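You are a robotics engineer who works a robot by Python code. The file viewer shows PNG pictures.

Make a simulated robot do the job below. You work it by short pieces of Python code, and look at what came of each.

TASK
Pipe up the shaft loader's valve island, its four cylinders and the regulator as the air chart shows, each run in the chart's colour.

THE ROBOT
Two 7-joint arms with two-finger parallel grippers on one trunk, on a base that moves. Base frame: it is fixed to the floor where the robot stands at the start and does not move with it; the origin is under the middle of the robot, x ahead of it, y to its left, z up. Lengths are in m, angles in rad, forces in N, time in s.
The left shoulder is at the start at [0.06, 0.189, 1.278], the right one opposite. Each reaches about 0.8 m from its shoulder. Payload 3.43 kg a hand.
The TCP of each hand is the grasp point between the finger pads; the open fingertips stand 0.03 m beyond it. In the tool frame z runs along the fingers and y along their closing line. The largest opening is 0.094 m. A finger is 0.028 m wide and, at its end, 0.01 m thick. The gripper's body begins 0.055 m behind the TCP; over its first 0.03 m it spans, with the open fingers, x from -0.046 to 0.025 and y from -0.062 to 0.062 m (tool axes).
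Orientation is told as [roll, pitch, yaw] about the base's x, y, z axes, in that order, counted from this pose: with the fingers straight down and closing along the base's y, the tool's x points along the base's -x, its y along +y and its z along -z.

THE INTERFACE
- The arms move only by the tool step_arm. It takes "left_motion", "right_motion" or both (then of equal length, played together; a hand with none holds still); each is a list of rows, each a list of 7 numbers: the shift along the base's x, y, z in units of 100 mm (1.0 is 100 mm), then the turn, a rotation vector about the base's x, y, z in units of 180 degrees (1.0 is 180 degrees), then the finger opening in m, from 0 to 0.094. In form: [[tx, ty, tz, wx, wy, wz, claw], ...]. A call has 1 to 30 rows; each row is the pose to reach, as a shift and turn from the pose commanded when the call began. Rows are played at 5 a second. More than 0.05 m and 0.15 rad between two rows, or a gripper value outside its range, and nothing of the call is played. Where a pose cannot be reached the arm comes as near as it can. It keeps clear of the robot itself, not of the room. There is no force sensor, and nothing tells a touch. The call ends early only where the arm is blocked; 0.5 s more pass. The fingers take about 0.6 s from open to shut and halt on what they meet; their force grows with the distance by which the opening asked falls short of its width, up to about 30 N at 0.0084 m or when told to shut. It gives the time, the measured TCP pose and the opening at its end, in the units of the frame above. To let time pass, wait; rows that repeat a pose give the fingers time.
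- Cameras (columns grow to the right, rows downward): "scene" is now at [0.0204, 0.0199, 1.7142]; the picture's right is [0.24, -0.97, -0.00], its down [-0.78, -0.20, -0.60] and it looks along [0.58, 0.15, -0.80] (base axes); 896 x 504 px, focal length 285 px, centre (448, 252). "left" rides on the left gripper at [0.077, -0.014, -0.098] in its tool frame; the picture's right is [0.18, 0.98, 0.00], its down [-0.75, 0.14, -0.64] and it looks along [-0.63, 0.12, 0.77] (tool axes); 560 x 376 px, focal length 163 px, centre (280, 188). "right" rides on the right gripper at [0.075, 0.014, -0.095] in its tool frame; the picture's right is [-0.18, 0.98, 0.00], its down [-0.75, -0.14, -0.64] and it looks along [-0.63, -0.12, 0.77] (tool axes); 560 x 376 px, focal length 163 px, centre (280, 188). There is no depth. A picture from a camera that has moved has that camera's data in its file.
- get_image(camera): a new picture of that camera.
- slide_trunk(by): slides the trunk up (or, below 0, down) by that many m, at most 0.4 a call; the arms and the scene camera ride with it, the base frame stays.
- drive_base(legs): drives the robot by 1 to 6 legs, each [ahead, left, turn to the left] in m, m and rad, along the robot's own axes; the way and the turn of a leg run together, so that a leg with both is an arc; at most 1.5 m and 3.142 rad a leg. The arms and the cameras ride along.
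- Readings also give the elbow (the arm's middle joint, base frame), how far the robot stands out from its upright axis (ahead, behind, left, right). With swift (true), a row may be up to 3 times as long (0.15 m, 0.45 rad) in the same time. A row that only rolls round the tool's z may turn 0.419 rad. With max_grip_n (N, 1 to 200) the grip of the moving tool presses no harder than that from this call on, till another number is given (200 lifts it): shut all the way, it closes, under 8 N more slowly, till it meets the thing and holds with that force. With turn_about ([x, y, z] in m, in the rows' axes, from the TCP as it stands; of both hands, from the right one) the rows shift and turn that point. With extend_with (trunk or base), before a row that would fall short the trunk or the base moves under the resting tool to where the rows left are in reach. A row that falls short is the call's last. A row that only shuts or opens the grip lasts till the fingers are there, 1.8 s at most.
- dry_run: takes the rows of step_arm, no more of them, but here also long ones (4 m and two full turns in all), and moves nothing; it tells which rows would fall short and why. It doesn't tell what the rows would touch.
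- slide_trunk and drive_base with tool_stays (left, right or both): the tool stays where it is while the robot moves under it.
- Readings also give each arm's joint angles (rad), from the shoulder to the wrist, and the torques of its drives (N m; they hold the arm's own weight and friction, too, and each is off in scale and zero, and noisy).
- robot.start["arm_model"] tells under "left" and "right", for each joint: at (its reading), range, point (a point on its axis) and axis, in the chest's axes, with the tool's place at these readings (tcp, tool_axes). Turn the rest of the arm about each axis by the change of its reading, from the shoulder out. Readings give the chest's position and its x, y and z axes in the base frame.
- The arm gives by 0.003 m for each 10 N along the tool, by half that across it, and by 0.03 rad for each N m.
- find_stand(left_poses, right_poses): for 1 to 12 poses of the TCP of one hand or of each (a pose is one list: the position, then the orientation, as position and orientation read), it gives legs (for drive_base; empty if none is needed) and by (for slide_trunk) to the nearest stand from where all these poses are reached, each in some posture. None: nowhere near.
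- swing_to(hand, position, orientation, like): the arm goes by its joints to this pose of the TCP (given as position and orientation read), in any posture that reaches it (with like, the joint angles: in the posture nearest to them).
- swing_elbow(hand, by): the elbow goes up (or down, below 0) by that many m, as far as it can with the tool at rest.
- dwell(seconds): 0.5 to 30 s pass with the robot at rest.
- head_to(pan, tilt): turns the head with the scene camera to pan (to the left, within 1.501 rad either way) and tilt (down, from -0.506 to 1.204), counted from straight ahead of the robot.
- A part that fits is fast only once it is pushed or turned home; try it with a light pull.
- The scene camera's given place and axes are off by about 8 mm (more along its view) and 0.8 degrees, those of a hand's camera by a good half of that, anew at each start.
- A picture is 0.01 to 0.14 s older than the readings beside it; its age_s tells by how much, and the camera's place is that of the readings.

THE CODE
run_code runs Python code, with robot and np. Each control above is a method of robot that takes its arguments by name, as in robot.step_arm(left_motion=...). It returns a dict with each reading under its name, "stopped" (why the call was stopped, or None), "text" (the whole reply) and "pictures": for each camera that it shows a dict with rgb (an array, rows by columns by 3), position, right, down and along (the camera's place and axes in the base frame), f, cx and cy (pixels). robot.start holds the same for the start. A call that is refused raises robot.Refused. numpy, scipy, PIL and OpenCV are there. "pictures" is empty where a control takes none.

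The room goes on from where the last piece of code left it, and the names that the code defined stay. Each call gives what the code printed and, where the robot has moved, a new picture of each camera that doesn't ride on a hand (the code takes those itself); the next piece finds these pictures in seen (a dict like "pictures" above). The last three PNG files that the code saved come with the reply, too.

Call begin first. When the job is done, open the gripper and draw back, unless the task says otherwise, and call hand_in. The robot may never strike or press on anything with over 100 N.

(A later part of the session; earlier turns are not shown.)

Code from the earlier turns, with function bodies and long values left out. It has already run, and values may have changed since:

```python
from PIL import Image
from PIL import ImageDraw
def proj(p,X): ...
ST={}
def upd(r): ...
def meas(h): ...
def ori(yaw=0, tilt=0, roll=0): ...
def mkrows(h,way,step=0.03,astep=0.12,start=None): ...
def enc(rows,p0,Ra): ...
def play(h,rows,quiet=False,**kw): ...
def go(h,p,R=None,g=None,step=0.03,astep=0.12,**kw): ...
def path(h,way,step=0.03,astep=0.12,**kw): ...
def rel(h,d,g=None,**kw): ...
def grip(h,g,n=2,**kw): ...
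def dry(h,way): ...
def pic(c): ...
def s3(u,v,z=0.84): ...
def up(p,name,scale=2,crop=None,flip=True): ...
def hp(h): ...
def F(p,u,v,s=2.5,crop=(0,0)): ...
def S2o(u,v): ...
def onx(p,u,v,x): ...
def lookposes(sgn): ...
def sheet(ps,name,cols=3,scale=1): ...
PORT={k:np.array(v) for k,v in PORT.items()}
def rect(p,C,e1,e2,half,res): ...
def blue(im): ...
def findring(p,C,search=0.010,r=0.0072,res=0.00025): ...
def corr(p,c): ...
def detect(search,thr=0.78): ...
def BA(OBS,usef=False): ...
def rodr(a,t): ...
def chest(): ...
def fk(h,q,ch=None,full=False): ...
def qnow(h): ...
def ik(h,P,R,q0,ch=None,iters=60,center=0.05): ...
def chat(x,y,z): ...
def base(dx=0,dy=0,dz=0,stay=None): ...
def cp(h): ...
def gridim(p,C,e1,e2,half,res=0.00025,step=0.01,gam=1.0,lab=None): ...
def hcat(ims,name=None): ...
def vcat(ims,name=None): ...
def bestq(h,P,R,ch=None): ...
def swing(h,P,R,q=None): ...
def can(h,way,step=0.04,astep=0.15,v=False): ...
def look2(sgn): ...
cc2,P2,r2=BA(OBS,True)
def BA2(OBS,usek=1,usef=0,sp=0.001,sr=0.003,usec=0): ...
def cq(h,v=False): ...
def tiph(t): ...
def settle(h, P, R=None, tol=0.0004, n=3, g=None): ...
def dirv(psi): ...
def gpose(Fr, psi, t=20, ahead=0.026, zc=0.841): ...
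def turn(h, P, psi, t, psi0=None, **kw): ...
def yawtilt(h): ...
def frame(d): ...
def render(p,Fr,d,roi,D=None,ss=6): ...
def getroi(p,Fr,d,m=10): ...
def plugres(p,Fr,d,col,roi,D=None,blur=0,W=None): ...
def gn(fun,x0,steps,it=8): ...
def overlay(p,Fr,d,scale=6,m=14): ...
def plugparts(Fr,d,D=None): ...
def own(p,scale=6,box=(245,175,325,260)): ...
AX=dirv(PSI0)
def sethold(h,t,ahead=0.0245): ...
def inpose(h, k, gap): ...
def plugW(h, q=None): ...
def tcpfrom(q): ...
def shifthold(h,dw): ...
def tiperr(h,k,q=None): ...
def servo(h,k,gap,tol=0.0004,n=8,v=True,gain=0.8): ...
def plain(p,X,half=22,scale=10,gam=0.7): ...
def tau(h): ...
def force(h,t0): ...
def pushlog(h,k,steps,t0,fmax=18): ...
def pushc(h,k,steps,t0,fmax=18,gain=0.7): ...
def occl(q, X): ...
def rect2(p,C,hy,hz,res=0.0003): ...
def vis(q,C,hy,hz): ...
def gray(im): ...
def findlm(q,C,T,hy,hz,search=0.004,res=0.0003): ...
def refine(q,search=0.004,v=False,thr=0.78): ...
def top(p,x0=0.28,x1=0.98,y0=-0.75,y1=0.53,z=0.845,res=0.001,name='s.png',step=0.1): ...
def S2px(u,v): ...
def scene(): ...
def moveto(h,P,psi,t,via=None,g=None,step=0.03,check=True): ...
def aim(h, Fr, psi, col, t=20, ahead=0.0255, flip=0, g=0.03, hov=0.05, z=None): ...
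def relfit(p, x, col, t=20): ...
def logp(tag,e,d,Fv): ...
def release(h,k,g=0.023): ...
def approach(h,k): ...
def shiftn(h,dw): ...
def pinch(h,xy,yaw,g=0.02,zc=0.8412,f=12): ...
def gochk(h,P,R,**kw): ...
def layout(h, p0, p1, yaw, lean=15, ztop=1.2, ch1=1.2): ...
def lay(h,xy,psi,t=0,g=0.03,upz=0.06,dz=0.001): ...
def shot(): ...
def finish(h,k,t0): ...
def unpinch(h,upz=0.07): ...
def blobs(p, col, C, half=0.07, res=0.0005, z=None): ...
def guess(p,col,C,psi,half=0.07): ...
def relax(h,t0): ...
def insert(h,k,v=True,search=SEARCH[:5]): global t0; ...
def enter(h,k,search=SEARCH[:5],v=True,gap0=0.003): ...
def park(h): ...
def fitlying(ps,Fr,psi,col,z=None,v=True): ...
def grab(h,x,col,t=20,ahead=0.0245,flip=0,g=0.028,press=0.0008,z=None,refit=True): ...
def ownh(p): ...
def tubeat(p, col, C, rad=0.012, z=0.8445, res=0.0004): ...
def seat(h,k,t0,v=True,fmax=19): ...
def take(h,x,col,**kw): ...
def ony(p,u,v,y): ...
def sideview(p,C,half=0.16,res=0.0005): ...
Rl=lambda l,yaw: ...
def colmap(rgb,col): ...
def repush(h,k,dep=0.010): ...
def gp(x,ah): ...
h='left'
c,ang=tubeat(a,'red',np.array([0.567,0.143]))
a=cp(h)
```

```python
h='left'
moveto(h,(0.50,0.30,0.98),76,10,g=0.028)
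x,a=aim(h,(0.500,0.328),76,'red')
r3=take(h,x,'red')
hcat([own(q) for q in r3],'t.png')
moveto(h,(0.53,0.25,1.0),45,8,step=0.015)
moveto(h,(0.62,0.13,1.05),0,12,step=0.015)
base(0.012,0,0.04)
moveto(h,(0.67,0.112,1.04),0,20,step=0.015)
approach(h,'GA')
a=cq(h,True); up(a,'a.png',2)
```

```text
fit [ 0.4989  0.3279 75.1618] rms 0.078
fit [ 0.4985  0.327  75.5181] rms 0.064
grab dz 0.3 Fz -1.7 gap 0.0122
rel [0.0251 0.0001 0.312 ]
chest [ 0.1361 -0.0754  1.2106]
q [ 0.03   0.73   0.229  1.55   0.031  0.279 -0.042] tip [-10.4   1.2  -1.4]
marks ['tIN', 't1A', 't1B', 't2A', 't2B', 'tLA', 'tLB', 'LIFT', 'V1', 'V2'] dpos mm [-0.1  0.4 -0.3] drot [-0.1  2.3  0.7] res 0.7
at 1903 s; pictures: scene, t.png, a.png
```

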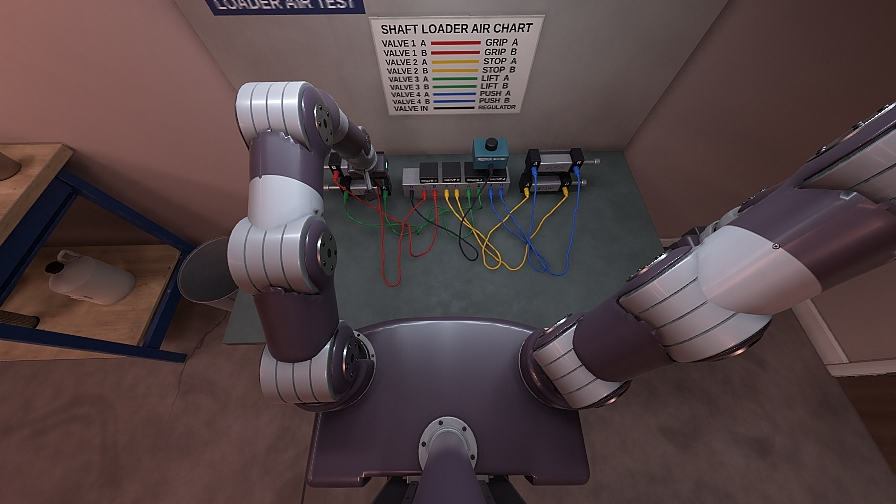

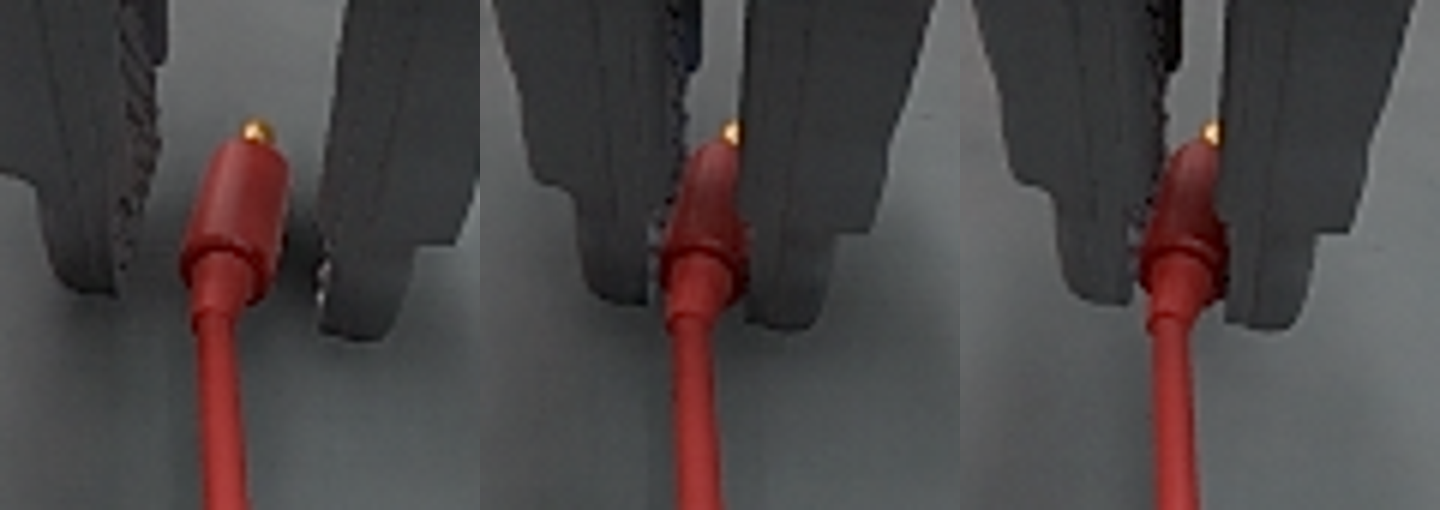

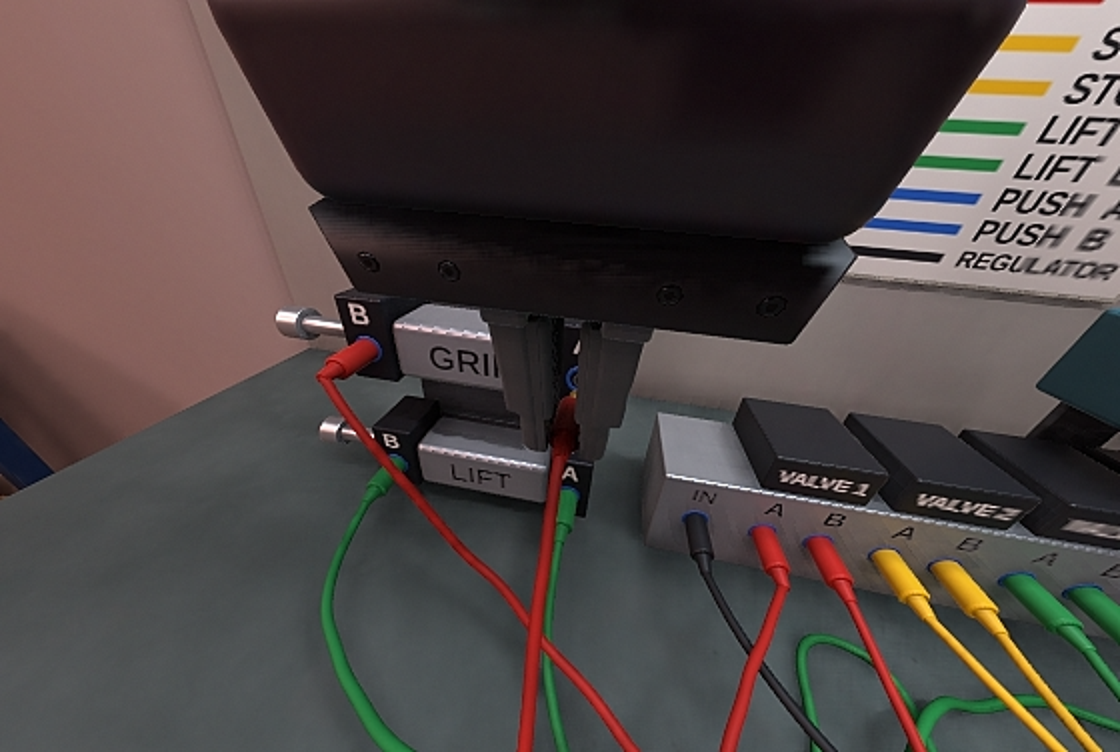

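```python
ok=insert('left','GA'); print(ok, qnow('left'))
```

```text
enter (-1.8 -0.2 -0.3|0) (-0.9 -0.1 0.9|0) (1.0 0.4 0.8|-0) (2.0 0.5 1.1|0) (2.9 -0.5 0.3|0) (3.2 -0.2 0.2|1)
  push 4.1/2 4.8/3 7.3/2 8.5/4 9.2/5 9.8/7 10.8/11 13.6/8 14.9/8 15.1/12 15.1/13 15.0/17 side [-0.1  1.7]
  pull 15.0/12 15.0/4 14.9/-1 15.0/-5 hole at [0.02 0.13] home True
True [ 0.026  0.641  0.208  1.574  0.023  0.365 -0.028]
at 1921 s; pictures: scene, t.png
```

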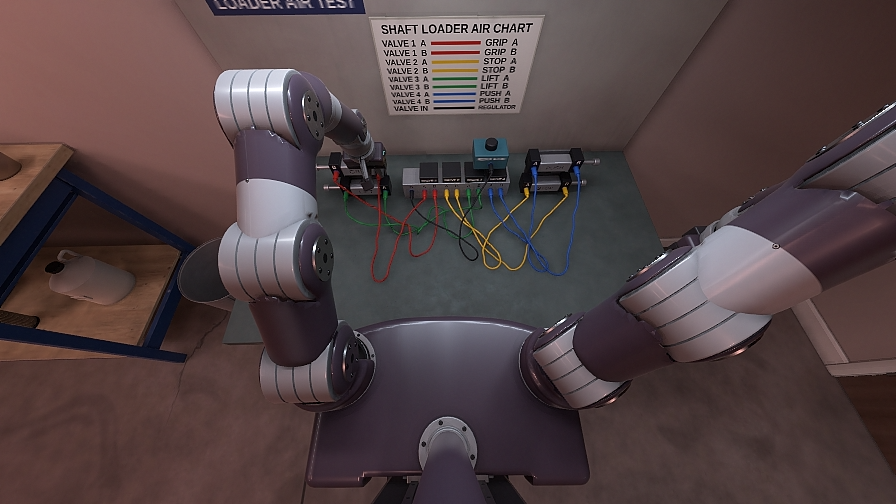

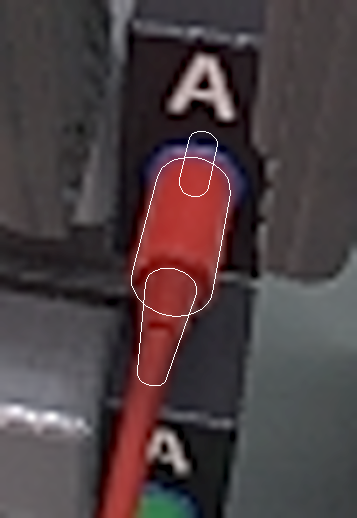

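```python
h='left'
moveto(h,(0.66,0.12,1.09),0,5,g=0.02)
base(0.06,0,0.04)
VIEW=[]
for y in (0.22,0.10,-0.01,-0.12,-0.22):
    moveto(h,(0.72,y,1.075),-90,0)
    VIEW.append(cp(h))
def depthview(p,k,half=0.03,res=0.0003):
    C=PORT[k]-AX*0.018; im=rect(p,C,(0,-1,0),(-1,0,0),half,res)
    I=Image.fromarray((255*(im/255.)**0.7).astype('u1')); d=ImageDraw.Draw(I); n=im.shape[0]//2
    for s in (0.018,-0.008):
        v=n-s/res; d.line([n-55,v,n-32,v],fill='white'); d.line([n+32,v,n+55,v],fill='white')
    d.text((3,3),k,fill='white'); return I
def bestview(k,want):
    c=[p for p in VIEW if not occl(p,PORT[k]-AX*0.013) and 15<proj(p,PORT[k][None])[0][1]<360]
    return min(c,key=lambda p:abs(abs(p['position'][1]-PORT[k][1])-want))
r1=[depthview(bestview(k,0.06 if k in('LB','LA') else 0.0),k) for k in ('GB','GA','LB','LA','IN','1A')]
r2=[depthview(bestview(k,0.0),k) for k in ('1B','2A','2B','3A','3B','REG')]
hcat(r1,'a.png'); hcat(r2,'t.png')
```

```text
chest [ 0.1982 -0.0762  1.249 ]
left hand would fall short: row 1, 2, 3 (row 1: joint 6 at its end (1 is at the shoulder); short by 0.009 m and 0.0 rad; no clear posture reaches the last pose from here; it does with the base 0.1 m ahead and 0.0 to the left; it does with the tool turned by [0.105, -0.244, 0.0] rad about the base axes; with extend_with the robot looks for a place from which the rows are in reach)
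Traceback (most recent call last):
  File "code185", line 6, in <module>
    moveto(h,(0.72,y,1.075),-90,0)
    ~~~~~~^^^^^^^^^^^^^^^^^^^^^^^^
  File "code39", line 5, in moveto
    if check and not can(h,w,v=True): raise RuntimeError('no reach')
                                      ^^^^^^^^^^^^^^^^^^^^^^^^^^^^^^
RuntimeError: no reach
at 1932 s; pictures: scene
```

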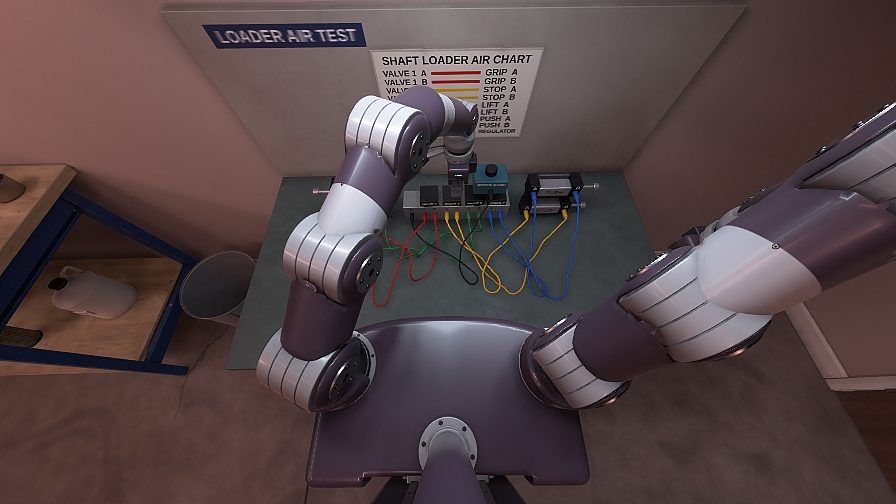

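```python
h='left'
for i in range(2):
    base(0,-0.11); VIEW.append(cp(h))
moveto(h,(0.60,-0.10,1.10),-30,0); moveto(h,(0.47,0.18,1.10),0,0)
h='right'
moveto(h,(0.60,-0.60,1.10),-45,0,g=0.02)
for y in (-0.62,-0.50,-0.39):
    moveto(h,(0.72,y,1.075),-90,0); VIEW.append(cp(h))
moveto(h,(0.60,-0.55,1.10),-45,0); moveto(h,(0.45,-0.76,1.10),0,0)
def depthview(p,k,half=0.03,res=0.00022):
    C=PORT[k]-AX*0.018; im=rect(p,C,(0,-1,0),(-1,0,0),half,res)
    I=Image.fromarray((255*(im/255.)**0.7).astype('u1')); d=ImageDraw.Draw(I); n=im.shape[0]//2
    for s in (0.018,-0.008):
        v=n-s/res; d.line([n-75,v,n-42,v],fill='white'); d.line([n+42,v,n+75,v],fill='white')
    d.text((3,3),k,fill='white'); return I
def bestview(k,want):
    c=[p for p in VIEW if not occl(p,PORT[k]-AX*0.013) and 12<proj(p,PORT[k][None])[0][1]<364]
    return min(c,key=lambda p:abs(abs(p['position'][1]-PORT[k][1])-want))
rows=[('GB','GA','LB','LA','IN','1A'),('1B','2A','2B','3A','3B','REG'),('4A','4B','SA','SB','PA','PB')]
ims=[]
for r in rows:
    l=[depthview(bestview(k,0.06 if k in('LB','LA','SA','SB','4A','3B') else 0.0),k) for k in r]
    ims.append(np.hstack([np.array(i) for i in l]))
Image.fromarray(np.vstack(ims)).save('a.png')
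```

```text
chest [ 0.1954 -0.1882  1.2489]
chest [ 0.1917 -0.2976  1.2486]
at 1954 s; pictures: scene, a.png
```

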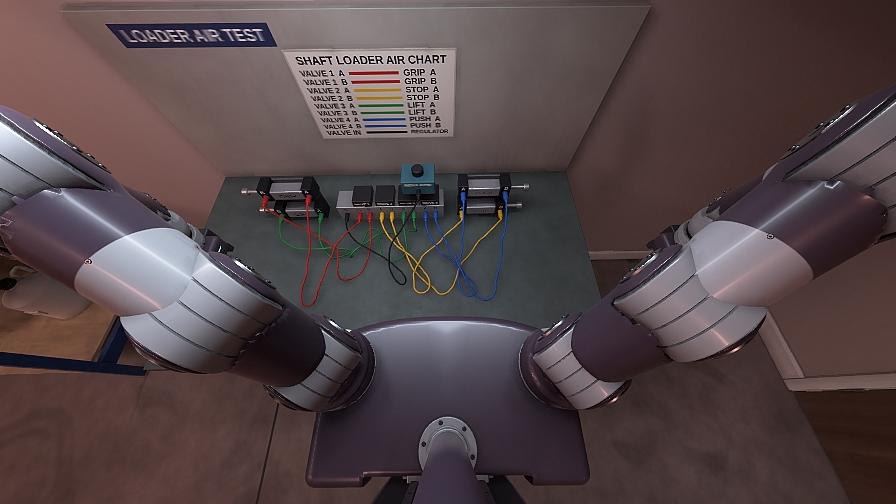

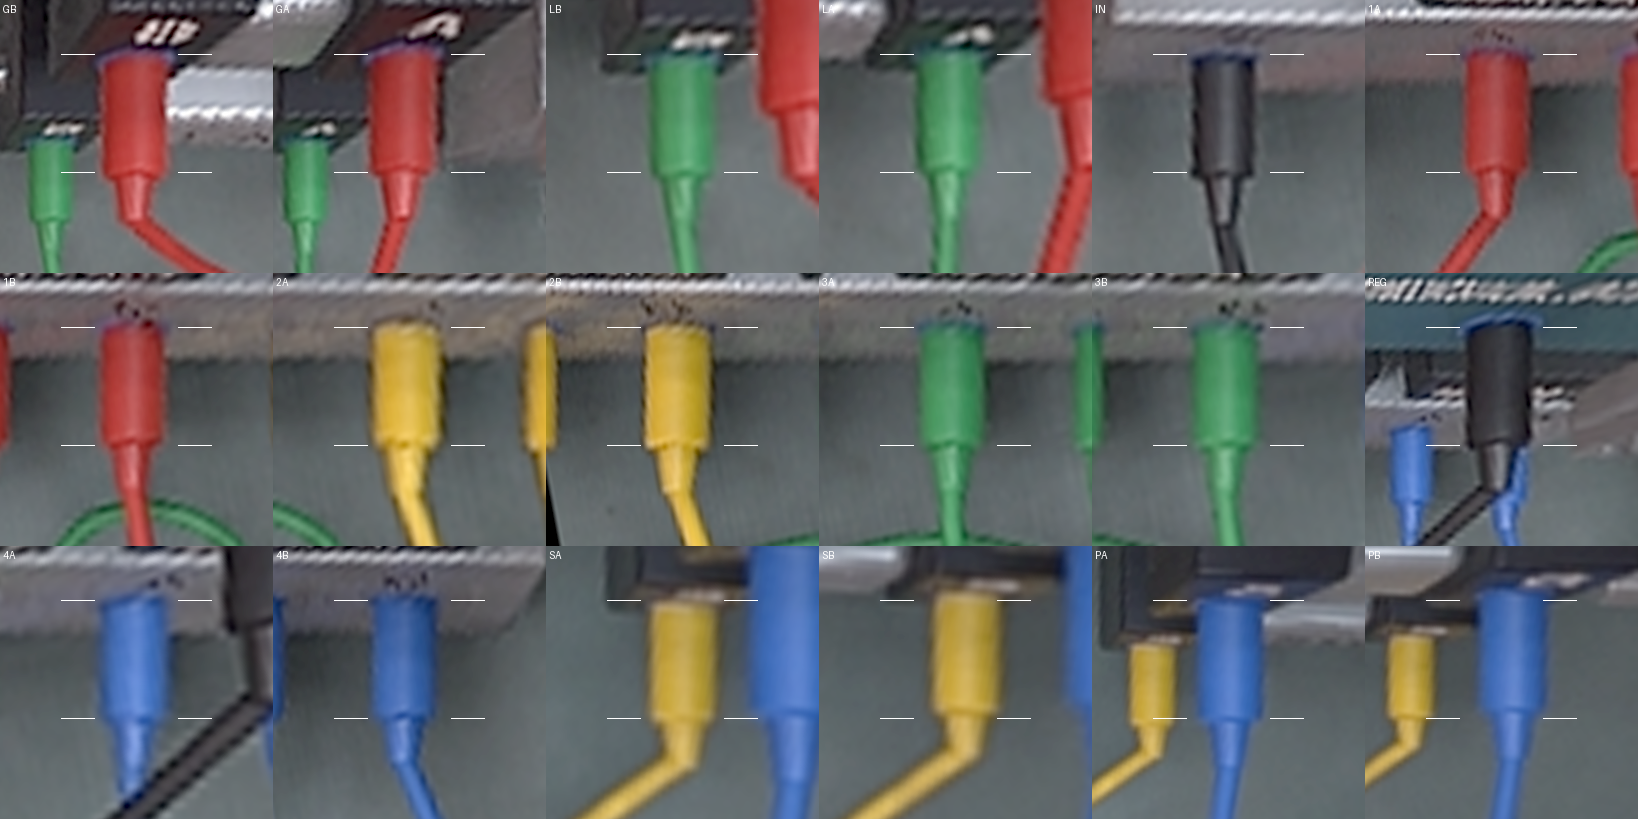

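```python
h='right'
moveto(h,(0.64,-0.30,1.09),0,0,g=0.09)
a=cp(h); top(a,0.42,0.82,-0.58,-0.02,0.86,0.0005,'a.png',1)
moveto(h,(0.42,-0.78,1.10),0,0)
h='left'
moveto(h,(0.66,0.02,1.10),0,0,g=0.09)
a=cp(h); top(a,0.42,0.82,-0.26,0.30,0.86,0.0005,'t.png',1)
moveto(h,(0.42,0.18,1.10),0,0)
base(-0.16,0.16)
robot.dwell(seconds=3)
p=scene(); up(p,'s.png',3.2,(250,20,650,290),flip=False)
print(ST['left_finger_gap'],ST['right_finger_gap'],meas('left')[0],meas('right')[0])
```

```text
chest [ 0.0376 -0.1343  1.2497]
0.0897 0.09 [0.2635 0.3438 1.1013] [ 0.2663 -0.6216  1.0998]
at 1972 s; pictures: scene, a.png, t.png, s.png
```

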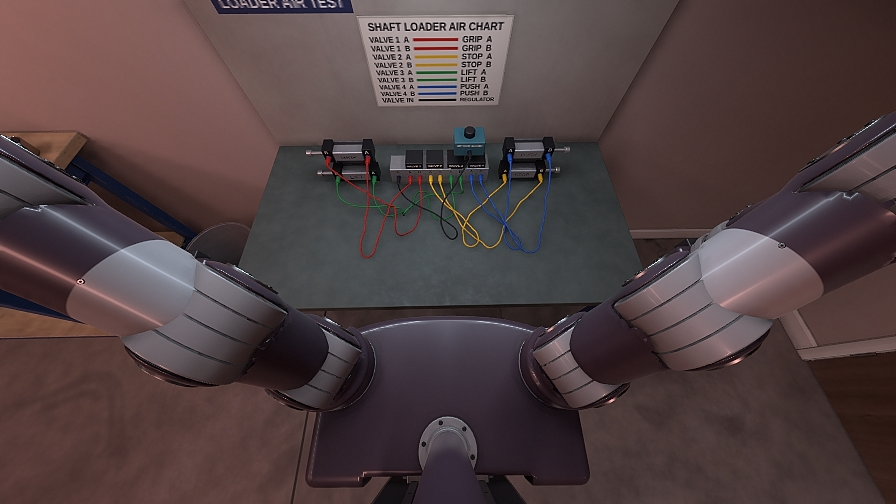

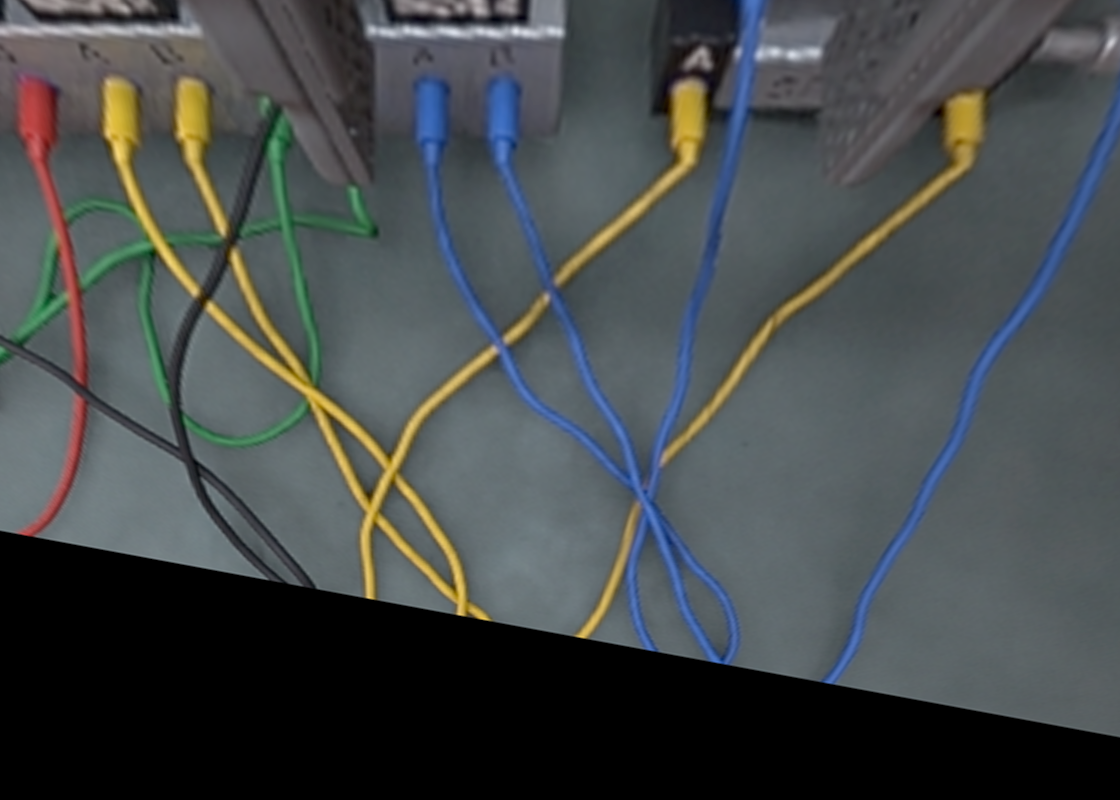

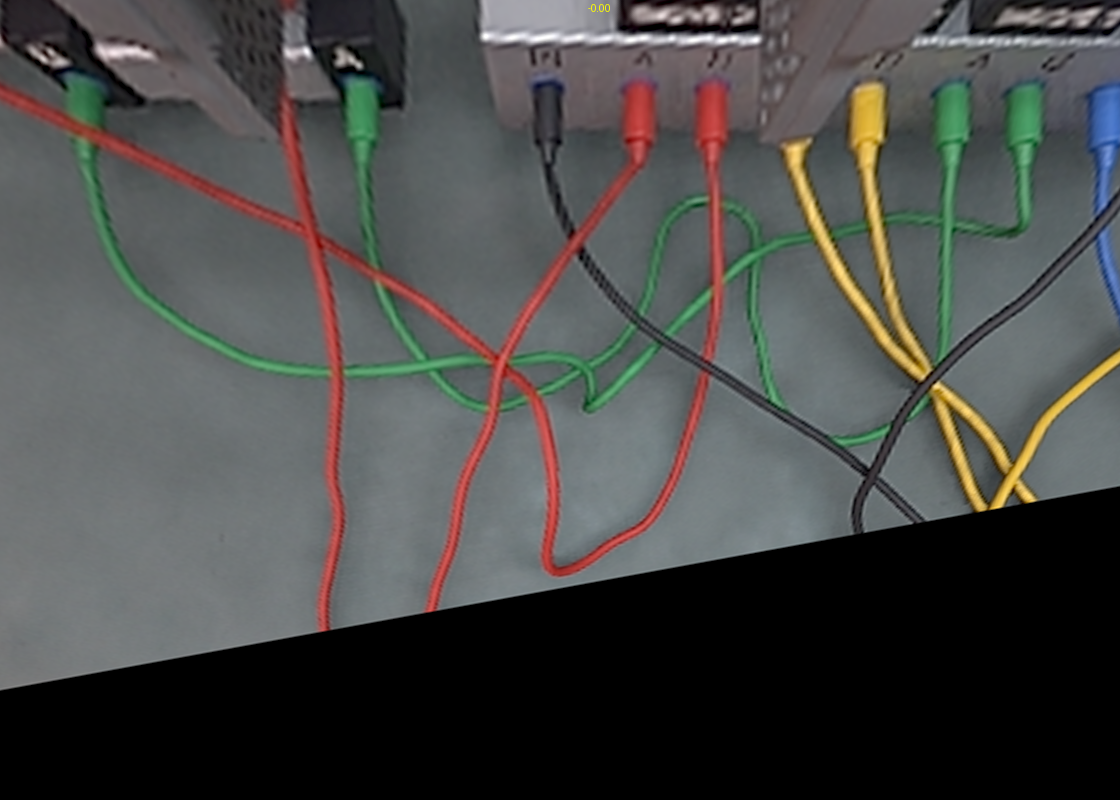

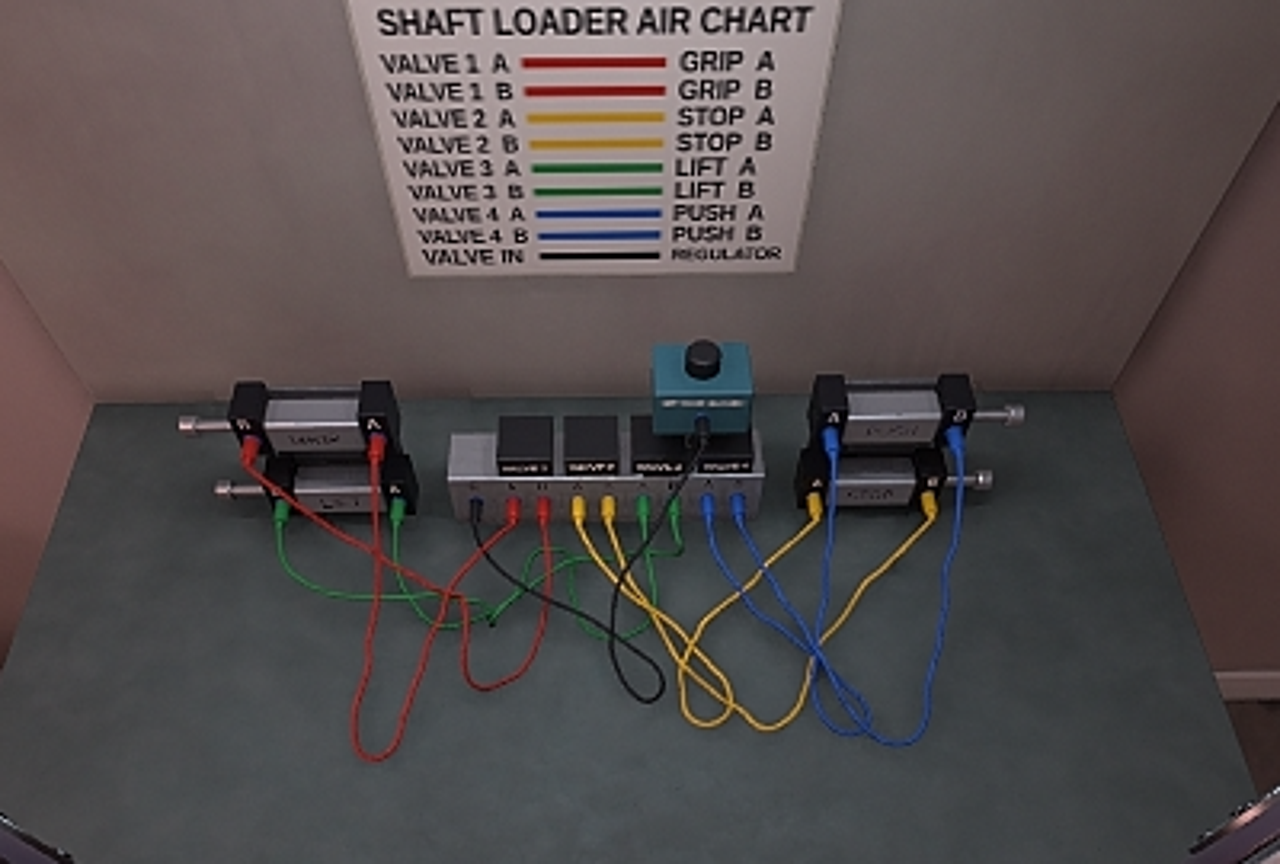

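Request:
hand_in()

```text
Handed in.
```

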